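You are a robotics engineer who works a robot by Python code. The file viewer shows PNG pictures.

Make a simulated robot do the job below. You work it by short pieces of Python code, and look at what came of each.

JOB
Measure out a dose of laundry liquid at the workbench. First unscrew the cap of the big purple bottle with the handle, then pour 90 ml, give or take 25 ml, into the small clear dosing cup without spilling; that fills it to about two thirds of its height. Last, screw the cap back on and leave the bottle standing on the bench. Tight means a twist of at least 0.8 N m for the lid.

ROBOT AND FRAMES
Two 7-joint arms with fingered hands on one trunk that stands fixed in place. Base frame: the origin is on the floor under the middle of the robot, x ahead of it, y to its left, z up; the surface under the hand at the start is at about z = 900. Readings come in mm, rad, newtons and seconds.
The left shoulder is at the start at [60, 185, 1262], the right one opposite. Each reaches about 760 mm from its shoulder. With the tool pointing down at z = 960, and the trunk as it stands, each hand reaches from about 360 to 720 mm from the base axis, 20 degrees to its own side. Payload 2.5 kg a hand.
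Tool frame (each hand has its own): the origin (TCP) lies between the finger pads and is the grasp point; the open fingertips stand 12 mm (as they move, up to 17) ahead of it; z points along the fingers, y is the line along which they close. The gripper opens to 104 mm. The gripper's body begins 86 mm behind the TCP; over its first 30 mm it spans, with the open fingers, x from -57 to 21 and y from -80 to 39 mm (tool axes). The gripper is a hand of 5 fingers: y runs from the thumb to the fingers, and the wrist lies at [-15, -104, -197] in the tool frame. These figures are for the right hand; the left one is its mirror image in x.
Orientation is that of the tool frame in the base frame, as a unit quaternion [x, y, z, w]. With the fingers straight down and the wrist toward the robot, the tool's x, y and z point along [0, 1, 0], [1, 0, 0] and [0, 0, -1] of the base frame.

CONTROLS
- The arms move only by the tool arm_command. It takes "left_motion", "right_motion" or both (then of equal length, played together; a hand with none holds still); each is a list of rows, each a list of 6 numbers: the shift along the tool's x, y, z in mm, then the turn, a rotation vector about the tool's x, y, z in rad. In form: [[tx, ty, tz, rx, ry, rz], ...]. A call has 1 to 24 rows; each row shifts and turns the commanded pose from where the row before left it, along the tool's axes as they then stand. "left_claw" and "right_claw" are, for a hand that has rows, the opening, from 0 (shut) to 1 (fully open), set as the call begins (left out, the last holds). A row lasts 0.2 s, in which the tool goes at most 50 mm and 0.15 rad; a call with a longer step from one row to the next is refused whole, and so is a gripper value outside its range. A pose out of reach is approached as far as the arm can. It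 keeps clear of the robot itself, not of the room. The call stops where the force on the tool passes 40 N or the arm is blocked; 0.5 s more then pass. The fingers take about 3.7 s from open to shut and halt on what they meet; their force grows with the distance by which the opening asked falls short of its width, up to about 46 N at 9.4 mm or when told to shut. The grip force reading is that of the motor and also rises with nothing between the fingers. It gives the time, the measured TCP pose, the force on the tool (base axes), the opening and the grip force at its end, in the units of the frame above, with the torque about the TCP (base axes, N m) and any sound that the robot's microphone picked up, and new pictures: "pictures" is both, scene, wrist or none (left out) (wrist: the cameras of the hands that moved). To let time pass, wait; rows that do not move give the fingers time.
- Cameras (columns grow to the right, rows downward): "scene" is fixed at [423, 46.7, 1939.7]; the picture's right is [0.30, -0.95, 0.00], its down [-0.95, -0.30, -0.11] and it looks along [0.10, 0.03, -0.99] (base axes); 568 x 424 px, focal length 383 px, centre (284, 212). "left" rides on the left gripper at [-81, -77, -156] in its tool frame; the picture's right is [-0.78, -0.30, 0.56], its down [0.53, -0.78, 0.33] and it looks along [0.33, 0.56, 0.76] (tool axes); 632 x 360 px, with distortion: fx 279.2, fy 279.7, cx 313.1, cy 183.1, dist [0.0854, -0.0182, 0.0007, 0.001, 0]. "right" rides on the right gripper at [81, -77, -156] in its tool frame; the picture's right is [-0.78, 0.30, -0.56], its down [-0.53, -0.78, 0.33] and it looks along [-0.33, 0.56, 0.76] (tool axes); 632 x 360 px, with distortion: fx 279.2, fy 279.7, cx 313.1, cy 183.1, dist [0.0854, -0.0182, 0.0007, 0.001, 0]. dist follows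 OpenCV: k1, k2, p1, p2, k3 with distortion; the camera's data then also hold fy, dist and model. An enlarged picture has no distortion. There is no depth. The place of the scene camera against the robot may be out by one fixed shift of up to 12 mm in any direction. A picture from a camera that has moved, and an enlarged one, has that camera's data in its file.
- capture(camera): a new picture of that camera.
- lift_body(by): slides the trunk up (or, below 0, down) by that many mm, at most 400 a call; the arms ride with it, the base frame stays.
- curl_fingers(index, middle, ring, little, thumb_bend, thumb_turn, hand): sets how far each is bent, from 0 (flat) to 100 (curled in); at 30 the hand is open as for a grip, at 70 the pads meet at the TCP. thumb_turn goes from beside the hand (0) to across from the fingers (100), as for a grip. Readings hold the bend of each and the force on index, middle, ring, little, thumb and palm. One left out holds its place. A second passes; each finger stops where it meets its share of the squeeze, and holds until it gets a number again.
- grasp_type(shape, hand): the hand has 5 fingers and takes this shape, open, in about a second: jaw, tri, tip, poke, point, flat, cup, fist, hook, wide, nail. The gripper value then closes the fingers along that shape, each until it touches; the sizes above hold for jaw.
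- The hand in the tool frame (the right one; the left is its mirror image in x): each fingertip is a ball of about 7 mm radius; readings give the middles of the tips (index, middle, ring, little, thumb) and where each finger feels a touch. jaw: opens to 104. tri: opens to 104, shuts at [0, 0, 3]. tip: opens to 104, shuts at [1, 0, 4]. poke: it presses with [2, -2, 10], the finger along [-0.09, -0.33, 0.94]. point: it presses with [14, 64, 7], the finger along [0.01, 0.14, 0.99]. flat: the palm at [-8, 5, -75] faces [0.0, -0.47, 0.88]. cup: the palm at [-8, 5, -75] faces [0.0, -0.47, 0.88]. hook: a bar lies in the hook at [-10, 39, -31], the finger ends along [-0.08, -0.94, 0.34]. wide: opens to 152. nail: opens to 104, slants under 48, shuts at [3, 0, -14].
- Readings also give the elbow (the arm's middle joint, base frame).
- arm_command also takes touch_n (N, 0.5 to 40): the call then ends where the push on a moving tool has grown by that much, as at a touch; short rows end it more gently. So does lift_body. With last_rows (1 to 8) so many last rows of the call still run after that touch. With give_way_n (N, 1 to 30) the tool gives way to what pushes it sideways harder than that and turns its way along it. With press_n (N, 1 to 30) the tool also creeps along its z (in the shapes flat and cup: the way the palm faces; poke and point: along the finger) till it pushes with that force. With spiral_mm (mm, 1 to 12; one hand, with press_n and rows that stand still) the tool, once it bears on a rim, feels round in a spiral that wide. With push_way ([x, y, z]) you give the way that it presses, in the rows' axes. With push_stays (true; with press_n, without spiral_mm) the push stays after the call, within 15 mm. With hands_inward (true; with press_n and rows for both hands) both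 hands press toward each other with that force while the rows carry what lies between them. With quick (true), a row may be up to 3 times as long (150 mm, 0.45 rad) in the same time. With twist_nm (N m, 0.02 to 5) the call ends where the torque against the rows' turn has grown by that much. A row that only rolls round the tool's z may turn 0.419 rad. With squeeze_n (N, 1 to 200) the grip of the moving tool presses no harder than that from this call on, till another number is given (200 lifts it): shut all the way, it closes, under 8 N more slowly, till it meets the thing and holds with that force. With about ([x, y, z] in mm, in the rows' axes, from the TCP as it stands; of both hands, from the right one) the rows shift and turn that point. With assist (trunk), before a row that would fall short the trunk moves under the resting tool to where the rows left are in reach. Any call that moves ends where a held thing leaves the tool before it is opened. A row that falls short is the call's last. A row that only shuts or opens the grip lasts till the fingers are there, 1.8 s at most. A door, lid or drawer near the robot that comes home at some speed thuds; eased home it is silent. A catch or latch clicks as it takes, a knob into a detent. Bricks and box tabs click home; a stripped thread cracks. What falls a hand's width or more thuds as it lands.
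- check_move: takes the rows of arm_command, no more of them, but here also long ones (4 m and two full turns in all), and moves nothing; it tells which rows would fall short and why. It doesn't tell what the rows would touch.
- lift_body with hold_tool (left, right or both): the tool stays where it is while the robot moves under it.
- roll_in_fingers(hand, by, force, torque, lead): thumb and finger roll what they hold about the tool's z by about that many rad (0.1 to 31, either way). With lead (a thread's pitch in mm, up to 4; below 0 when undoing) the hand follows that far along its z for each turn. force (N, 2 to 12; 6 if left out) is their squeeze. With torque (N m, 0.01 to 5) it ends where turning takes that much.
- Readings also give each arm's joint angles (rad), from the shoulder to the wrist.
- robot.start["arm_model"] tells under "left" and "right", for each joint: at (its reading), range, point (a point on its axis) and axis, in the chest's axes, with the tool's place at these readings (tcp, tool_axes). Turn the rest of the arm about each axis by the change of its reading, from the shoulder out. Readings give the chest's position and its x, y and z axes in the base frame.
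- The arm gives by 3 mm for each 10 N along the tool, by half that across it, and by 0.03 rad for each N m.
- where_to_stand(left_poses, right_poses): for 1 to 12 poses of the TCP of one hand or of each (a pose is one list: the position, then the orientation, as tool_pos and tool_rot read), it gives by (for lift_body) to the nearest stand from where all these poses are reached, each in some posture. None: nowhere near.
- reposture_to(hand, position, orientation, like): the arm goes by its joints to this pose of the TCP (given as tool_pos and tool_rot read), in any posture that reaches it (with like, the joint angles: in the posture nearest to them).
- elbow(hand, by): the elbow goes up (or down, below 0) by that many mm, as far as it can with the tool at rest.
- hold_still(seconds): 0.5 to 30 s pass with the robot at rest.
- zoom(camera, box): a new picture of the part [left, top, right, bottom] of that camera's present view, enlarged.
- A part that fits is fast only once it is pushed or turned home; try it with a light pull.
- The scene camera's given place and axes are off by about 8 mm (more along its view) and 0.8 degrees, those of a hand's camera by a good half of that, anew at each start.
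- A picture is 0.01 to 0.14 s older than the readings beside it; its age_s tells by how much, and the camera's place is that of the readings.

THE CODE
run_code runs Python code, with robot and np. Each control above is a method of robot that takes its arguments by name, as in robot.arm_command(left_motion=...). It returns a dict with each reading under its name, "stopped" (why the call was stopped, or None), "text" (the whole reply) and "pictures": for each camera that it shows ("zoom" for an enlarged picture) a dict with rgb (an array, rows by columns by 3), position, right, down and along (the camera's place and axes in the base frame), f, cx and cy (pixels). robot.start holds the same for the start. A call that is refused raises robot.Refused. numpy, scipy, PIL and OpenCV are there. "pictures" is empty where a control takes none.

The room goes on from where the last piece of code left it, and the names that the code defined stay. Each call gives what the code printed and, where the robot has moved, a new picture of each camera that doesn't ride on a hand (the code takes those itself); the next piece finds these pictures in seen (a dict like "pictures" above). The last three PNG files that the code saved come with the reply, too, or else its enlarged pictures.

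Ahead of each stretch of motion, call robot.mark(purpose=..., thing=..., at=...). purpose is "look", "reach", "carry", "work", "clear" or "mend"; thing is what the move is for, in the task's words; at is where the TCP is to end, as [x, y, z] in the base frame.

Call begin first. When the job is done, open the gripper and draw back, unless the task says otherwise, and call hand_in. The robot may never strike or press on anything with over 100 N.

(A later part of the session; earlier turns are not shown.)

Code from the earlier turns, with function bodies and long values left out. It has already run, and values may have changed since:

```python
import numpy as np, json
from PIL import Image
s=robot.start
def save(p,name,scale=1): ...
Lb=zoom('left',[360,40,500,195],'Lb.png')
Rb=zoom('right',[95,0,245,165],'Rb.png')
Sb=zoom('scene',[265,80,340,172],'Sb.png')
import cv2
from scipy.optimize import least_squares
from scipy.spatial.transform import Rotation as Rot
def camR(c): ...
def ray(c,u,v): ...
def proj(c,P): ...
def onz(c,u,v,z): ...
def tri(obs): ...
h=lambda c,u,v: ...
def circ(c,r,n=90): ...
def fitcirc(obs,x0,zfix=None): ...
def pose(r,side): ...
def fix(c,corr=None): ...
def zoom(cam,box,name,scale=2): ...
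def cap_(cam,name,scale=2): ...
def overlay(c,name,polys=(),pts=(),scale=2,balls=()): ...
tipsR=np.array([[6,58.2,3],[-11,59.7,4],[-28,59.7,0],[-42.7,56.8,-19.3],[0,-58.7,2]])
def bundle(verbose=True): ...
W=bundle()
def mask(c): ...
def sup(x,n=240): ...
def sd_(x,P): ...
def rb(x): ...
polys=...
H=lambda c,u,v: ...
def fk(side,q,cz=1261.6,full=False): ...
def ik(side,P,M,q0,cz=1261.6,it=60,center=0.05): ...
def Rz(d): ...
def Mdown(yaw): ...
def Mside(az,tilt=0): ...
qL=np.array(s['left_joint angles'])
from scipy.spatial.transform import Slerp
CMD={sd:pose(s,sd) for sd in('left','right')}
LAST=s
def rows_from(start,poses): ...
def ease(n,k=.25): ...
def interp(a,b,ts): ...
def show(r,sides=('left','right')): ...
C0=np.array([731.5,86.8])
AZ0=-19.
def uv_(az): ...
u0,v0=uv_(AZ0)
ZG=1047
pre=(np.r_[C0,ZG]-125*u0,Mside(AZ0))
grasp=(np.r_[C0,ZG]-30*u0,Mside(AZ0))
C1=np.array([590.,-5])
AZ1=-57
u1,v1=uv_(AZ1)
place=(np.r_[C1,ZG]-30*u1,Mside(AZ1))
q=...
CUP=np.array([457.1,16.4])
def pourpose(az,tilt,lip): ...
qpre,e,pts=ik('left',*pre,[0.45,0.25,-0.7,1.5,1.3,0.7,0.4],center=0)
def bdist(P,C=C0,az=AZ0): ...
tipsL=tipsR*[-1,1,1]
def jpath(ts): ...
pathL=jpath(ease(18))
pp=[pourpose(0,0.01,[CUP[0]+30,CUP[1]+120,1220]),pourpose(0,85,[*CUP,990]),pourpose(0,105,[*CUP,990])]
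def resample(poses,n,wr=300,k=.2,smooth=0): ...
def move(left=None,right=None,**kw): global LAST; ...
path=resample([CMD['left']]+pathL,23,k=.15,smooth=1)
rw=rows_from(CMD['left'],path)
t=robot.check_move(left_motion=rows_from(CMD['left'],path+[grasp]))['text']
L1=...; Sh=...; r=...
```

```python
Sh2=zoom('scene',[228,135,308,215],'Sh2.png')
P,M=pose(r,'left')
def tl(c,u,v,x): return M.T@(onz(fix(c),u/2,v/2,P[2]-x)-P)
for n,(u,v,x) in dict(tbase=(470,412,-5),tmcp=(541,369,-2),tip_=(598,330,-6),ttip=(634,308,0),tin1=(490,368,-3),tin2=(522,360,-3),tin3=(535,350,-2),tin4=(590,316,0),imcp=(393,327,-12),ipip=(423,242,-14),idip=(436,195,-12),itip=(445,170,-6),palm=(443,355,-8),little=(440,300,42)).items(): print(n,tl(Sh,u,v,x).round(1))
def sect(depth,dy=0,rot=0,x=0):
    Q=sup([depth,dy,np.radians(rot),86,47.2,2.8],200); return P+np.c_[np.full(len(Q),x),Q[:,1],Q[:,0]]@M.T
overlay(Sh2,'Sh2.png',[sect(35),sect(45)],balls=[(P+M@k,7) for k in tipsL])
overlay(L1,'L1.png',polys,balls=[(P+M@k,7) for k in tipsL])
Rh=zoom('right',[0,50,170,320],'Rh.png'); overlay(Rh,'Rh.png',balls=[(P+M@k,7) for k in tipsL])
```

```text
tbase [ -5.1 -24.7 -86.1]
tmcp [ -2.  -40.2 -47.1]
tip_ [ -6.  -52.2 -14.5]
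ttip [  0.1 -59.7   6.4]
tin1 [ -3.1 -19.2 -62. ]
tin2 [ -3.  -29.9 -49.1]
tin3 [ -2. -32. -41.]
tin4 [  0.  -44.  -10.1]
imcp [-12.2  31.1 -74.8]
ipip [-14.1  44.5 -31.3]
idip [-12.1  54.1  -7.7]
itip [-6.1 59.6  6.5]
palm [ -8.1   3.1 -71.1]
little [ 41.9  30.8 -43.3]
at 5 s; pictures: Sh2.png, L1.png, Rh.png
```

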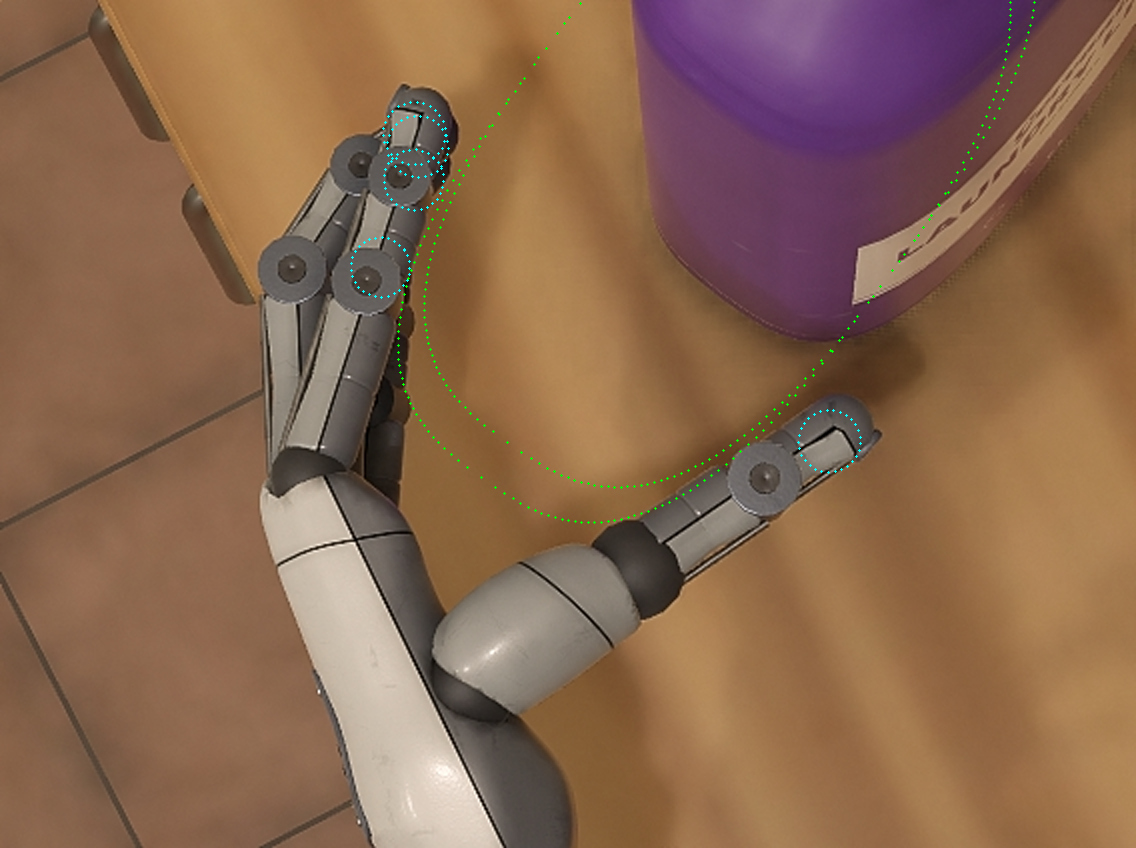

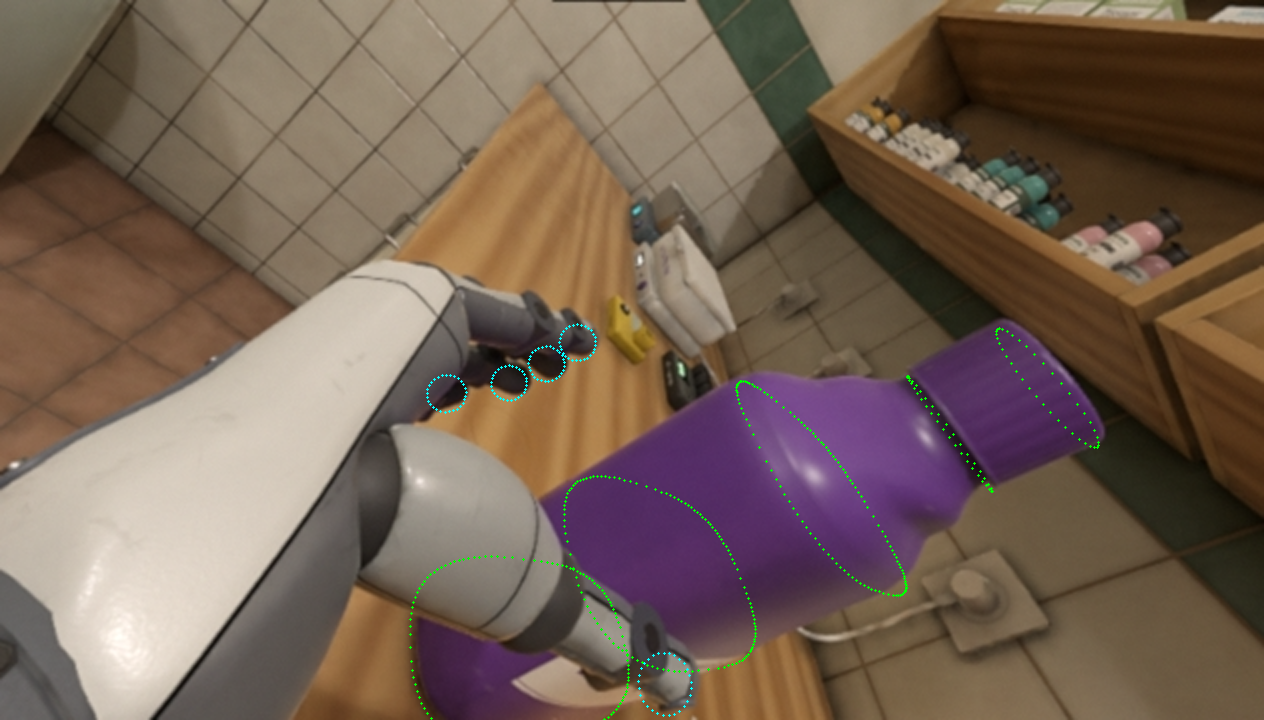

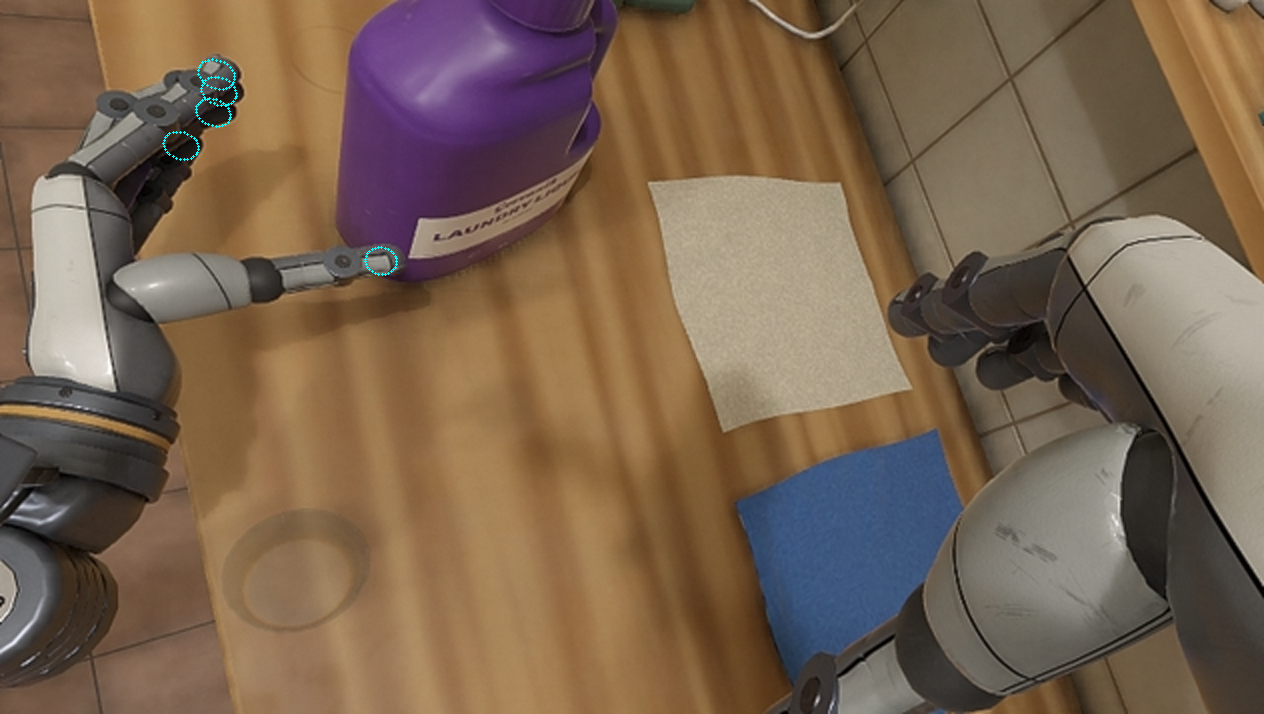

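```python
DEP=41; ZG=1055
grasp=(np.r_[C0,ZG]-DEP*u0,Mside(AZ0))
def bpose(C,az,dz=0): return (np.r_[C,ZG+dz]-DEP*uv_(az)[0],Mside(az))
def pourpose(az,tilt,lip):
    M=Mside(az,tilt); return np.array(lip)-M@np.array([-(1178-ZG),-22*np.sign(tilt),DEP]),M
qn=np.array(r['left_joint angles'])
for C,az1,azp in(([585,-15],-60,-70),([580,-30],-65,-80),([580,-30],-65,-90)):
    seq=[grasp,bpose(C,az1),bpose(C,az1,100),pourpose(azp,-30,[CUP[0]-10,CUP[1],1200]),pourpose(azp,-60,[*CUP,1050]),pourpose(azp,-80,[*CUP,990]),pourpose(azp,-100,[*CUP,990]),pourpose(azp,-110,[*CUP,990])]
    print(robot.check_move(left_motion=rows_from(CMD['left'],seq))['text'].split('\n')[0])
    q=qn; a=CMD['left']
    for b in seq:
        for P_,M_ in interp(a,b,np.linspace(.1,1,10)): q,e,pts=ik('left',P_,M_,q,it=14)
        a=b; print('  ',np.round(b[0]),np.round(q,2),round(e,1),np.round(pts[3]),np.round(pts[5]))
```

```text
left hand would fall short: row 4, 5 (row 4: joint 4, 5 at its end (1 is at the shoulder); short by 31.0 mm and 0.087 rad; another posture of the arm reaches the last pose; with assist the robot looks for a place from which the rows are in reach)
   [ 693.  100. 1055.] [ 0.64 -0.   -0.54  1.01  1.89  0.77 -0.02] 0.0 [ 235.  174. 1056.] [ 472.   66. 1040.]
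   [ 564.   21. 1055.] [ 0.39  0.48 -0.74  1.65  2.39  0.3  -0.22] 0.0 [ 168.  297. 1040.] [ 375.  139. 1040.]
   [ 564.   21. 1155.] [ 0.84  0.73 -1.11  1.9   2.75  0.62 -0.16] 0.0 [ 224.  351. 1125.] [ 375.  139. 1140.]
   [ 357.   27. 1104.] [ 0.72  1.22 -1.42  2.51  2.79  0.76  0.23] 65.5 [ 136.  432. 1180.] [ 213.  188. 1130.]
   [ 333.   15. 1008.] [ 0.92  1.13 -1.81  2.42  2.86  0.61  0.63] 2.3 [ 164.  420. 1177.] [ 204.  178. 1090.]
   [326.  12. 990.] [ 1.43  1.02 -2.31  2.36  2.86  0.42  1.17] 0.0 [ 210.  408. 1227.] [ 227.  186. 1091.]
   [ 333.   15. 1033.] [ 1.91  0.96 -2.57  2.34  2.69  0.05  1.87] 3.6 [ 220.  400. 1300.] [ 269.  201. 1139.]
   [ 342.   18. 1053.] [ 1.84  1.08 -2.36  2.28  2.35 -0.24  2.38] 0.0 [ 199.  416. 1285.] [ 294.  211. 1156.]
every row is in reach
   [ 693.  100. 1055.] [ 0.64 -0.   -0.54  1.01  1.89  0.77 -0.02] 0.0 [ 235.  174. 1056.] [ 472.   66. 1040.]
   [ 563.    7. 1055.] [ 0.44  0.49 -0.78  1.61  2.39  0.21 -0.17] 0.0 [ 178.  300. 1047.] [ 385.  142. 1040.]
   [ 563.    7. 1155.] [ 0.94  0.75 -1.23  1.86  2.72  0.54 -0.04] 0.0 [ 234.  355. 1143.] [ 385.  142. 1140.]
   [ 361.   43. 1104.] [ 1.02  1.36 -1.63  2.48  2.76  0.37  0.37] 0.0 [ 123.  445. 1221.] [ 230.  220. 1144.]
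   [ 334.   36. 1008.] [ 1.28  1.22 -2.1   2.32  2.83  0.24  0.71] 0.0 [ 161.  433. 1221.] [ 236.  219. 1090.]
   [327.  35. 990.] [ 1.62  1.09 -2.44  2.24  2.62  0.06  1.34] 0.0 [ 198.  418. 1253.] [ 260.  224. 1091.]
   [ 334.   36. 1033.] [ 1.69  1.16 -2.24  2.2   2.31 -0.39  2.08] 0.0 [ 183.  426. 1264.] [ 304.  231. 1138.]
   [ 344.   38. 1053.] [ 1.43  1.19 -1.84  2.12  2.29 -0.67  2.28] 0.0 [ 176.  429. 1240.] [ 331.  236. 1156.]
every row is in reach
   [ 693.  100. 1055.] [ 0.64 -0.   -0.54  1.01  1.89  0.77 -0.02] 0.0 [ 235.  174. 1056.] [ 472.   66. 1040.]
   [ 563.    7. 1055.] [ 0.44  0.49 -0.78  1.61  2.39  0.21 -0.17] 0.0 [ 178.  300. 1047.] [ 385.  142. 1040.]
   [ 563.    7. 1155.] [ 0.94  0.75 -1.23  1.86  2.72  0.54 -0.04] 0.0 [ 234.  355. 1143.] [ 385.  142. 1140.]
   [ 367.   57. 1104.] [ 1.04  1.4  -1.55  2.32  2.59 -0.02  0.56] 0.0 [ 116.  448. 1229.] [ 269.  255. 1144.]
   [ 340.   57. 1008.] [ 1.22  1.29 -1.93  2.17  2.23 -0.16  1.24] 0.0 [ 146.  439. 1223.] [ 274.  255. 1090.]
   [332.  57. 990.] [ 1.11  1.24 -1.75  2.08  2.12 -0.45  1.65] 0.0 [ 153.  434. 1211.] [ 299.  255. 1091.]
   [ 340.   57. 1033.] [ 1.13  1.2  -1.54  2.02  2.21 -0.84  2.01] 0.0 [ 165.  430. 1213.] [ 343.  255. 1138.]
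   [ 349.   57. 1053.] [ 1.1   1.14 -1.4   1.93  2.27 -1.03  2.17] 0.0 [ 177.  422. 1206.] [ 371.  255. 1156.]
at 5 s; pictures: scene
```

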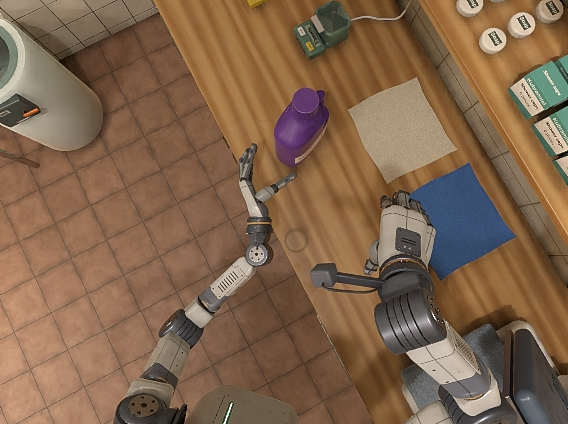

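```python
ZG=1052; grasp=bpose(C0,AZ0)
robot.mark(purpose='reach',thing='big purple bottle',at=grasp[0].tolist())
r=move(left=interp(CMD['left'],grasp,[.12,.34,.58,.78,.9,.97,1])); show(r,['left'])
if not r['stopped'] and np.linalg.norm(r['left_force'])<6:
    r=move(left=[grasp]*3,left_claw=0.0); print(r['text'])
Sh2=zoom('scene',[245,85,345,195],'Sh2.png'); L1=cap_('left','L1.png'); R1=zoom('right',[40,0,250,230],'R1.png')
overlay(Sh2,'Sh2.png',polys)
```

```text
left off by [ 0.266 -1.748  1.1  ] [-0.002 -0.001  0.001]
clock 6.8 stopped None {}
left [ 693.    98.4 1053.1] x [ 0.001 -0.002 -1.   ] y [ 0.325  0.946 -0.001] z [ 0.946 -0.325  0.002]
    {'force': [-0.2, 0.4, 0.2], 'moment': [-0.02, -0.01, -0.01], 'finger_gap': 103.7, 'grasp_force': 0.0, 'shape': 'jaw', 'bend': [30.0, 30.0, 30.0, 30.0, 30.0, 97.0], 'finger forces': [0.1, 0.0, 0.0, 0.0, 0.1, 0.0], 'fingertips': [[-6.1, 57.8, 3.0], [11.2, 59.9, 4.5], [27.8, 60.3, 0.1], [42.4, 56.7, -19.5], [-0.6, -58.2, 2.2]], 'joint angles': [0.66, 0.02, -0.61, 1.0, 1.93, 0.8, 0.02], 'elbow': [235.4, 178.3, 1059.3], "joints allow a turn about the tool's z of": [0.87, -1.05]}
left off by [-0.234 -1.648  0.9  ] [ 0.005 -0.002 -0.001]
clock: 8.7
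left_tool_pos: [692.5, 98.5, 1052.9]
left_tool_rot: [0.119, 0.697, -0.115, 0.698]
left_force: [-1.1, 0.2, -0.5]
left_mean force: [0.01, 0.6, 0.1]
left_moment: [0.18, -0.1, -0.11]
left_finger_gap: 83.0
left_grasp_force: 45.7
left_shape: jaw
left_bend: [39.0, 37.0, 39.0, 41.0, 44.0, 98.0]
left_finger forces: [24.9, 12.8, 6.2, 1.4, 45.4, 0.1]
left_fingertips: [[-6.1, 47.6, 4.7], [11.0, 50.2, 4.7], [28.4, 47.8, -0.3], [43.2, 47.9, -14.9], [-0.6, -47.0, 3.3]]
left_touch: [[-5.7, 43.9, 4.1], [11.2, 45.4, 3.1], [27.8, 43.9, 0.5], [43.1, 40.4, -19.8], [-0.4, -42.9, 2.7]]
left_joint angles: [0.66, 0.023, -0.609, 1.0, 1.925, 0.799, 0.019]
left_elbow: [237.8, 181.3, 1060.3]
right_tool_pos: [488.5, -102.6, 1324.6]
right_tool_rot: [0.707, 0.707, 0.0, 0.0]
right_force: [0.6, 1.1, 0.3]
right_mean force: [-0.07, -0.25, 0.0]
right_moment: [-0.02, -0.01, -0.02]
right_finger_gap: 103.7
right_grasp_force: 0.0
right_shape: jaw
right_bend: [30.0, 30.0, 30.0, 30.0, 30.0, 97.0]
right_finger forces: [0.0, 0.1, 0.1, 0.0, 0.0, 0.0]
right_fingertips: [[6.0, 58.2, 3.0], [-10.7, 59.6, 3.7], [-28.3, 59.0, -0.1], [-43.0, 56.9, -19.2], [-0.4, -58.9, 1.4]]
right_joint angles: [1.943, 0.496, -1.108, 1.471, -1.854, 1.866, -2.264]
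right_elbow: [284.3, -299.6, 1360.8]
left joints allow a turn about the tool's z of: [0.873, -1.047]
trunk travel left (down, up): [-657.0, 283.0]
chest position: [-0.5, -0.0, 1261.6]
chest axes: [[1.0, 0.0, 0.0001], [0.0, 1.0, 0.0], [-0.0001, 0.0, 1.0]]
at 9 s; pictures: scene, L1.png, R1.png, Sh2.png
```

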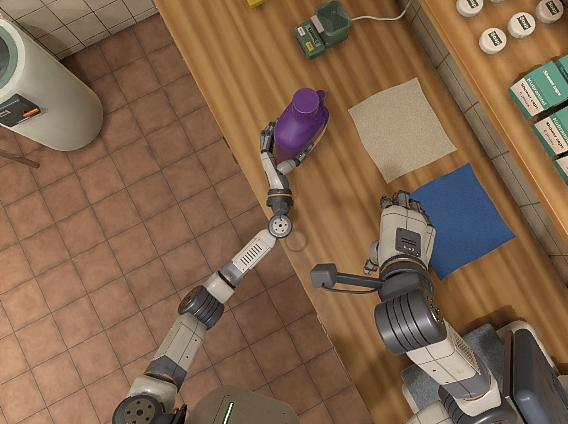

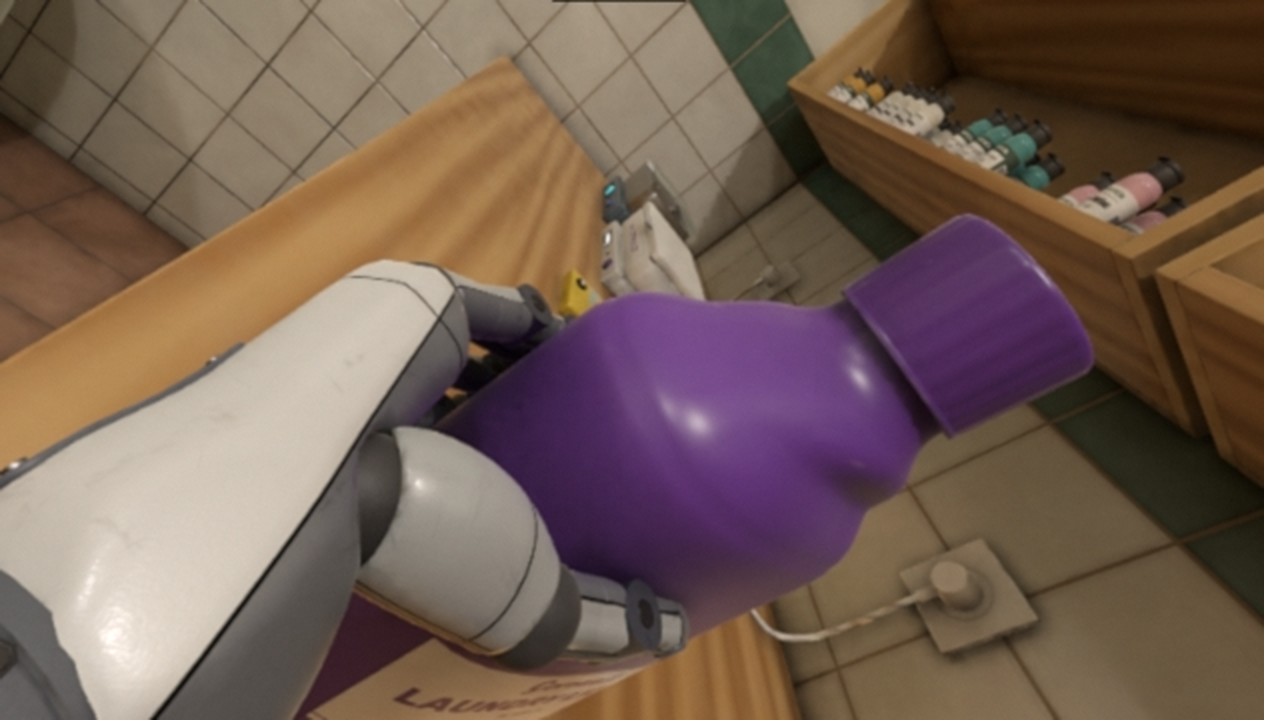

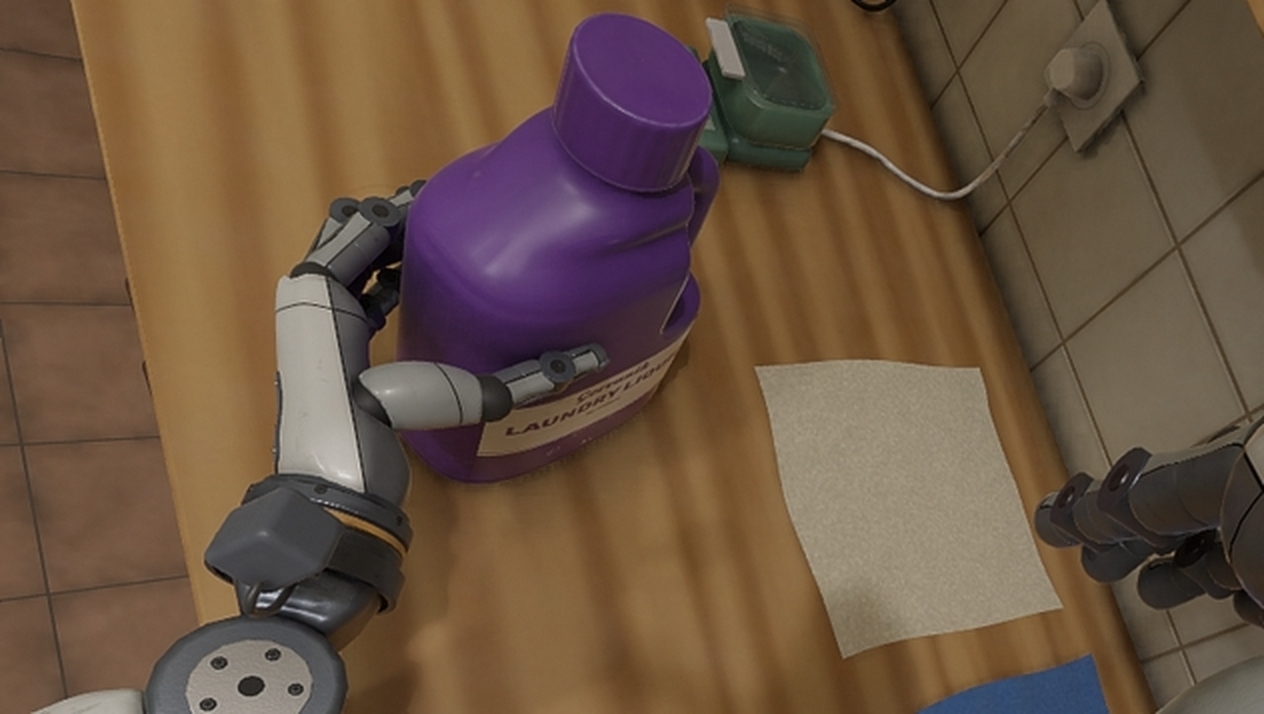

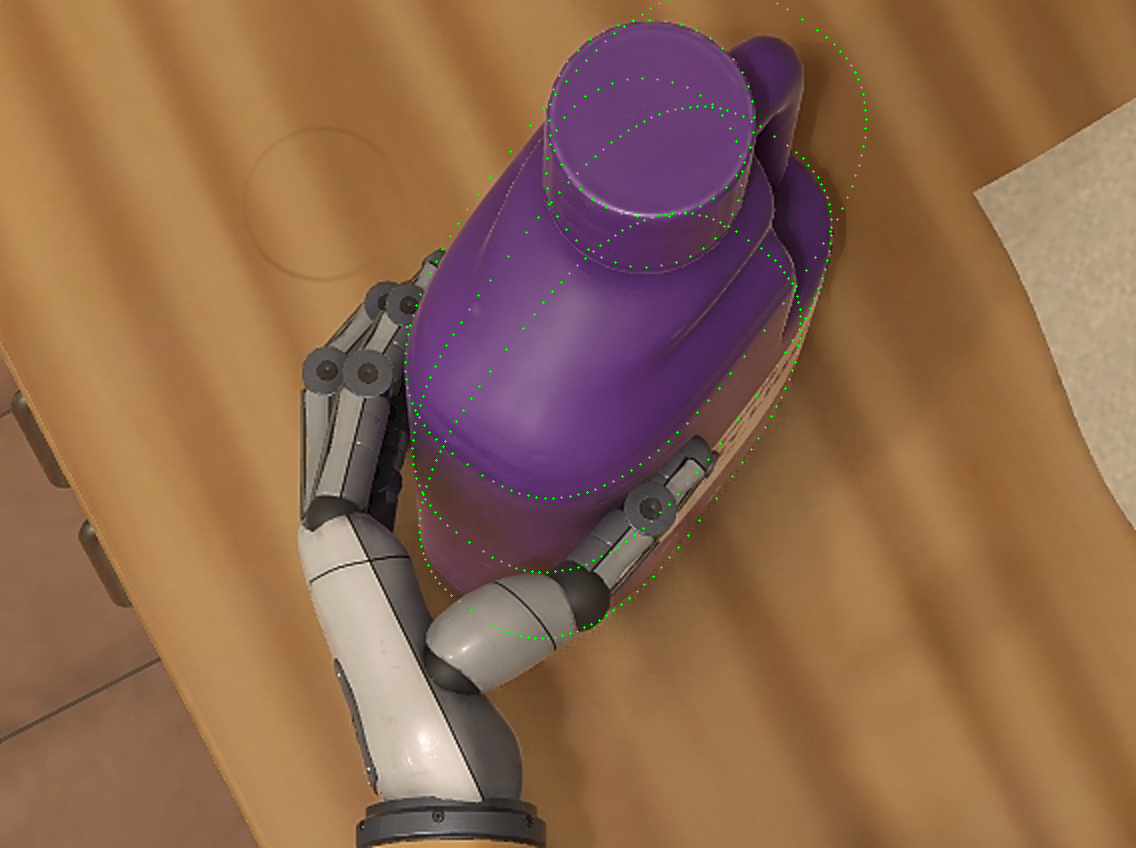

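```python
Lg=L1; rg=r
robot.mark(purpose='carry',thing='big purple bottle',at=(grasp[0]+[-4,0,22]).tolist())
up=(grasp[0]+[-4,0,22],grasp[1])
r=move(left=[(grasp[0]+d,grasp[1]) for d in ([0,0,3],[0,0,8],[-1,0,14],[-3,0,19],[-4,0,22])]); show(r,['left'])
L2=cap_('left','L2.png'); R2=zoom('right',[40,0,250,230],'R2.png')
def edge_on(c,ref,name):
    im=cv2.resize(np.asarray(c['rgb']).astype(np.uint8),None,fx=2,fy=2,interpolation=cv2.INTER_CUBIC).copy()
    cs,_=cv2.findContours(cv2.resize(mask(ref),None,fx=2,fy=2),cv2.RETR_EXTERNAL,cv2.CHAIN_APPROX_NONE); cv2.drawContours(im,cs,-1,(0,255,0),1); Image.fromarray(im).save(name)
edge_on(L2,Lg,'L2.png')
```

```text
left off by [ 1.966 -0.748 -0.7  ] [ 0.003  0.004 -0.001]
clock 11.0 stopped None {}
left [ 690.7   99.4 1073.3] x [-0.004  0.003 -1.   ] y [0.326 0.945 0.002] z [ 0.945 -0.326 -0.005]
    {'force': [-0.1, -0.2, -10.0], 'moment': [0.1, 0.34, -0.01], 'finger_gap': 84.1, 'grasp_force': 46.2, 'shape': 'jaw', 'bend': [39.0, 38.0, 39.0, 37.0, 44.0, 99.0], 'finger forces': [23.3, 12.2, 5.6, 5.0, 44.9, 0.0], 'fingertips': [[-4.7, 46.9, 3.6], [11.7, 49.4, 4.1], [28.4, 47.8, -0.3], [43.9, 49.5, -15.9], [1.4, -46.0, 3.0]], 'touch': [[-4.2, 44.2, 4.5], [11.3, 44.6, 3.7], [27.5, 43.6, 0.7], [44.7, 38.5, -30.3], [2.4, -43.0, 2.3]], 'joint angles': [0.64, 0.03, -0.57, 1.11, 2.01, 0.81, -0.13], 'elbow': [234.5, 184.5, 1055.5], "joints allow a turn about the tool's z of": [1.4, -1.05]}
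at 11 s; pictures: scene, R2.png, L2.png
```

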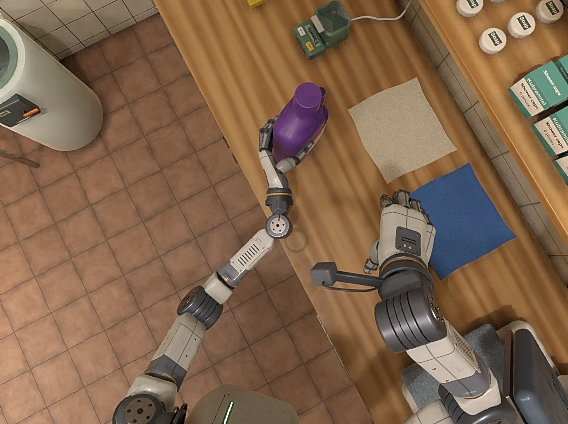

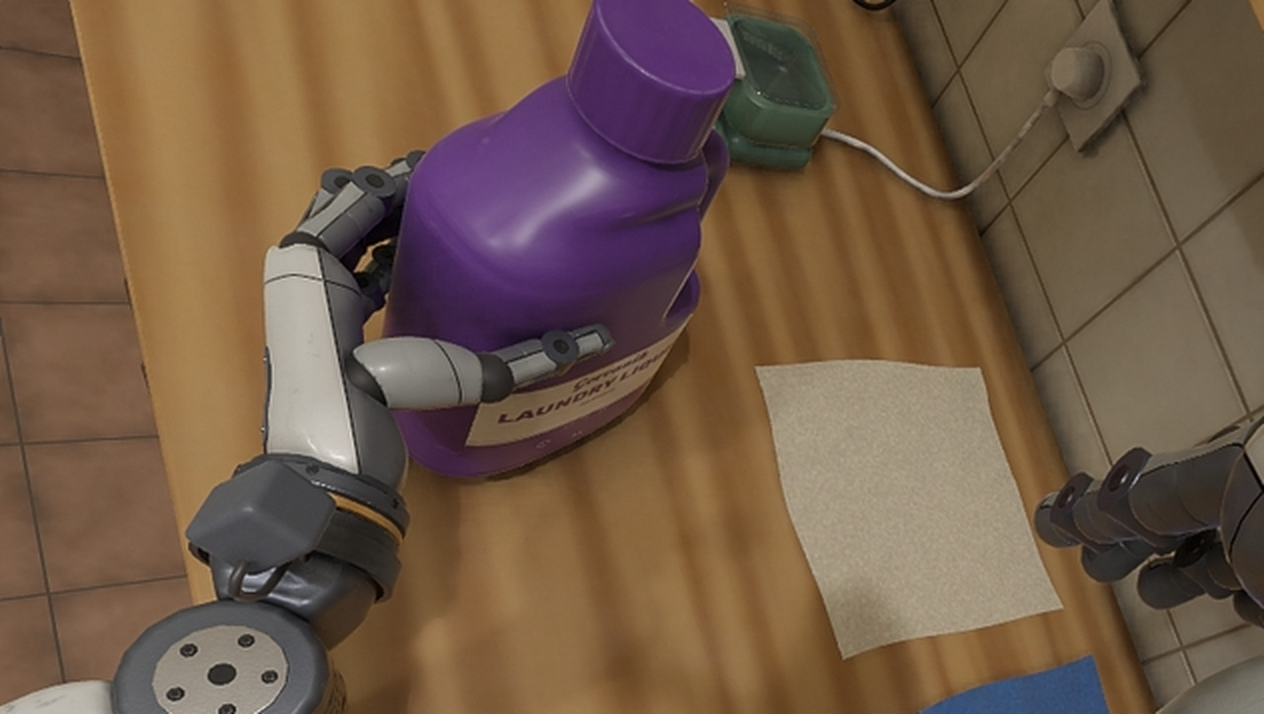

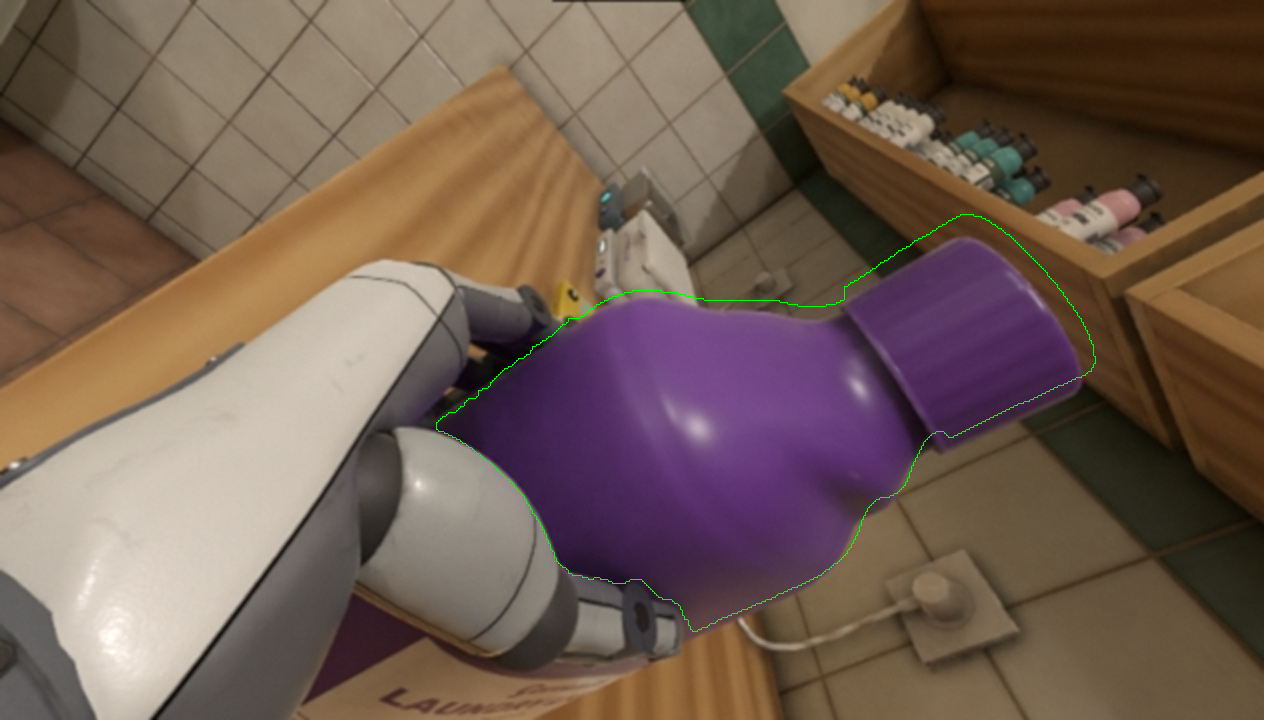

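```python
from scipy.ndimage import distance_transform_edt as edt, map_coordinates
# bottle frame: origin bottom centre, X toward the handle, Z up
B0=(np.r_[731.3,86.9,900.],Rz(AZ0))
toB=lambda P: B0[1].T@(np.array(P[:3])-B0[0])
FB={k:toB(W[k]) for k in('labTL','labBL','spot','cap')}; print(FB)
def contour(c):
    m=mask(c); cs,_=cv2.findContours(m,cv2.RETR_EXTERNAL,cv2.CHAIN_APPROX_NONE); return max(cs,key=len)[:,0].astype(float)
S2=zoom('scene',[265,75,345,172],'S2.png'); L2z=zoom('left',[400,90,570,250],'L2z.png'); R2z=zoom('right',[95,0,245,165],'R2z.png')
```

```text
{'labTL': array([-73.027, -32.081, 103.741]), 'labBL': array([-72.809, -32.543,  46.964]), 'spot': array([-51.471,  21.817, 212.548]), 'cap': array([ -0.323,   0.023, 283.473])}
at 11 s; pictures: S2.png, L2z.png, R2z.png
```

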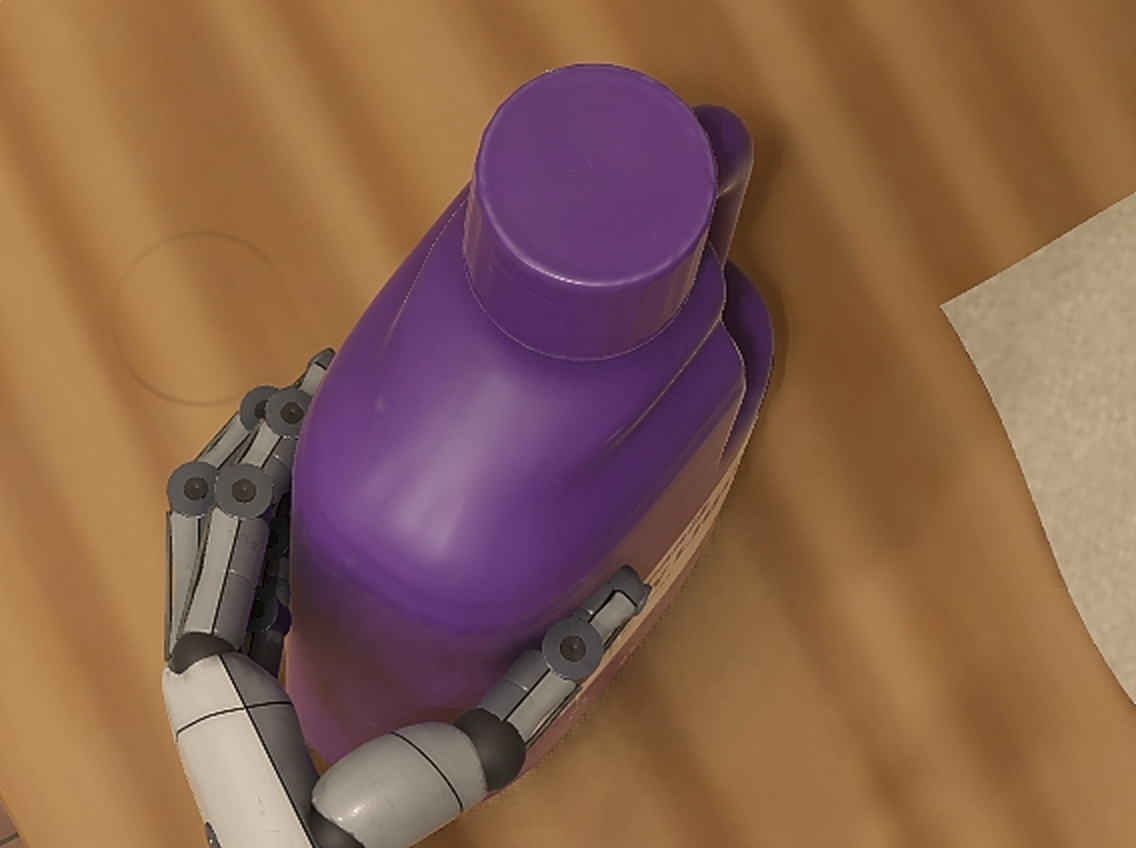

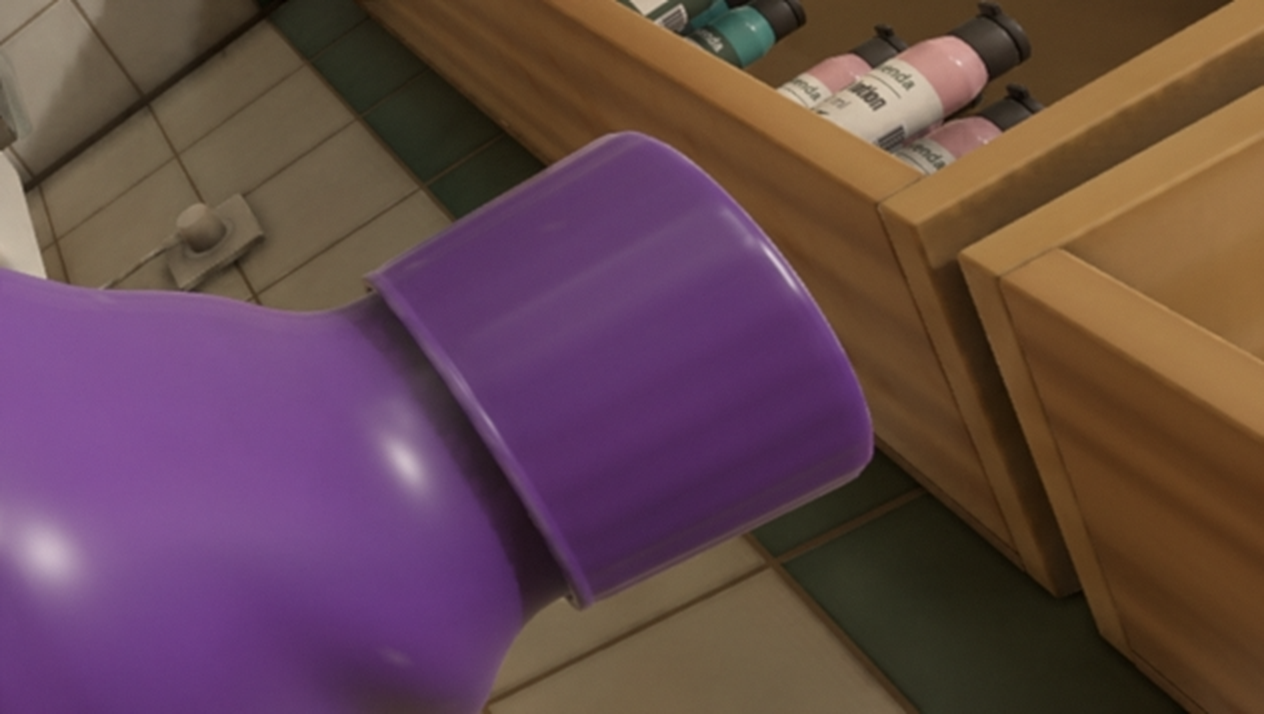

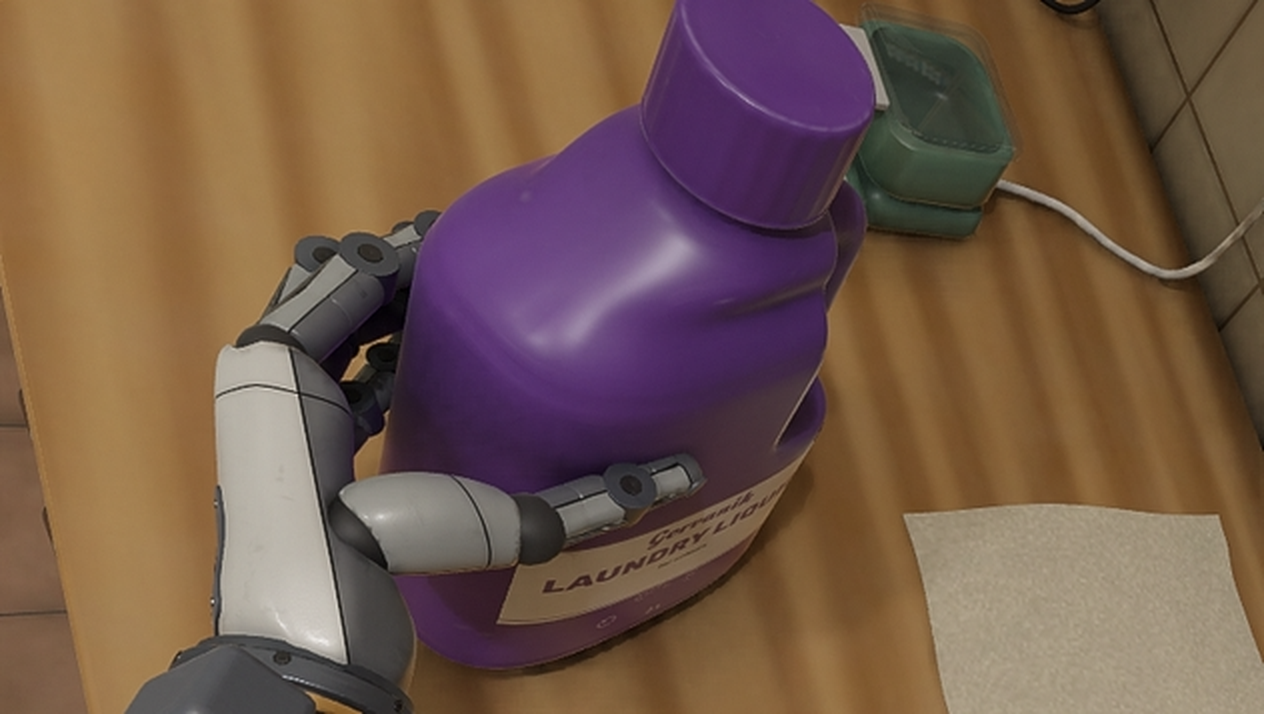

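```python
SEC=sup([0,0,0,86,47.2,2.77],720)
def raycirc(o,d,z,rad):
    t=np.linspace(0,2*np.pi,721); Q=np.c_[rad*np.cos(t),rad*np.sin(t),np.full(len(t),z)]-o
    Q=Q-np.outer(Q@d,d); A=Q[:-1]; E=Q[1:]-A; k=np.clip(-(A*E).sum(1)/np.maximum((E*E).sum(1),1e-12),0,1); N=A+E*k[:,None]
    i=np.argmin((N*N).sum(1)); return np.linalg.norm(N[i])*np.sign(np.cross(E[i],N[i])@d)
def fitbottle(T0,pts=(),circs=(),sils=(),prior=(30,.3),quiet=False):
    def T(x): 
        Mx=Rot.from_rotvec(x[3:]).as_matrix()@T0[1]; return T0[0]+T0[1]@[0,0,150]+x[:3]-Mx@[0,0,150],Mx
    R_=lambda c,u,v: ray(fix(c),u/2,v/2)
    rp=[(R_(c,u,v),Pb) for c,u,v,Pb in pts]; rc=[(R_(c,u,v),z,rad) for c,z,rad,l in circs for u,v in l]; rs=[R_(c,u,v) for c,l in sils for u,v in l]
    def res(x):
        P,M=T(x); out=[]; loc=lambda o,d:(M.T@(o-P),M.T@d)
        for od,Pb in rp: o,d=loc(*od); out+=list(np.cross(Pb-o,d))
        for od,z,rad in rc: out.append(raycirc(*loc(*od),z,rad))
        for od in rs:
            o,d=loc(*od); n=np.array([-d[1],d[0]]); n/=np.linalg.norm(n); dd=(SEC-o[:2])@n; out.append(dd.min() if dd.mean()>0 else -dd.max())
        return np.r_[out,x[:3]/prior[0],x[3:]/prior[1]]
    f=least_squares(res,np.zeros(6),loss='soft_l1',x_scale=[1,1,1,.01,.01,.01]); P,M=T(f.x)
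    if not quiet: print('res',np.round(f.fun[:-6],1)); print('bottle',P,'up',M[:,2],'az',np.degrees(np.arctan2(M[1,0],M[0,0])))
    return P,M
# bottom edge of the cap, from the first pictures
print(fitcirc([(fix(Sb),[(590,373),(500,335),(680,337)]),(fix(Rb),[(750,269),(660,232),(622,180),(800,252)]),(fix(Lb),[(520,281),(600,253),(638,200),(480,265)])],[731,87,1143,28]))
TB=fitbottle((B0[0]+[0,0,20],B0[1]),pts=[(R2z,497,624,FB['labBL']),(R2z,526,196,FB['spot']),(S2,380,404,FB['spot'])],
  circs=[(S2,283.5,27.7,[(595,64),(475,175),(716,175),(595,285)]),(R2z,283.5,27.7,[(825,131),(740,98),(875,85)]),(L2z,283.5,27.7,[(700,168),(800,282),(860,385)]),(S2,242.5,28.5,[(585,360)])],
  sils=[(S2,[(292,560),(771,365)]),(R2z,[(408,300),(385,450)])])
PL,ML=pose(r,'left'); inh=lambda T,PM:(PM[1].T@(T[0]-PM[0]),PM[1].T@T[1]); BH=inh(TB,(PL,ML)); print(BH, inh(B0,pose(rg,'left')))
print('lowest',(np.c_[SEC,np.zeros(720)]@TB[1].T+TB[0])[:,2].min())
```

```text
(array([ 731.041,   86.855, 1144.919,   29.377]), np.float64(0.13022191241789463))
res [-0.4  1.6  0.3 -0.8 -1.1 -1.3  2.1 -0.5  0.6  0.4 -1.6  0.8  0.5 -1.7 -1.1 -1.6  1.3  0.4 -0.2  0.2  1.4 -0.7 -1.3 -2.2]
bottle [722.081  90.738 920.268] up [ 0.047 -0.026  0.999] az -17.24143930752622
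(array([152.883,   1.733,  33.202]), array([[ 0.048, -0.009, -0.999],
       [ 0.031,  0.999, -0.007],
       [ 0.998, -0.031,  0.048]])) (array([152.926,   0.807,  40.391]), array([[ 0.   ,  0.006, -1.   ],
       [ 0.001,  1.   ,  0.006],
       [ 1.   , -0.001,  0.   ]]))
lowest 915.6309272774295
at 11 s; pictures: none, as the robot has not moved
```

```python
L2w=zoom('left',[250,220,560,360],'L2w.png'); R2w=zoom('right',[200,0,400,130],'R2w.png'); save(Lg,'Lg.png',2)
```

```text
at 11 s; pictures: L2w.png, R2w.png, Lg.png
```

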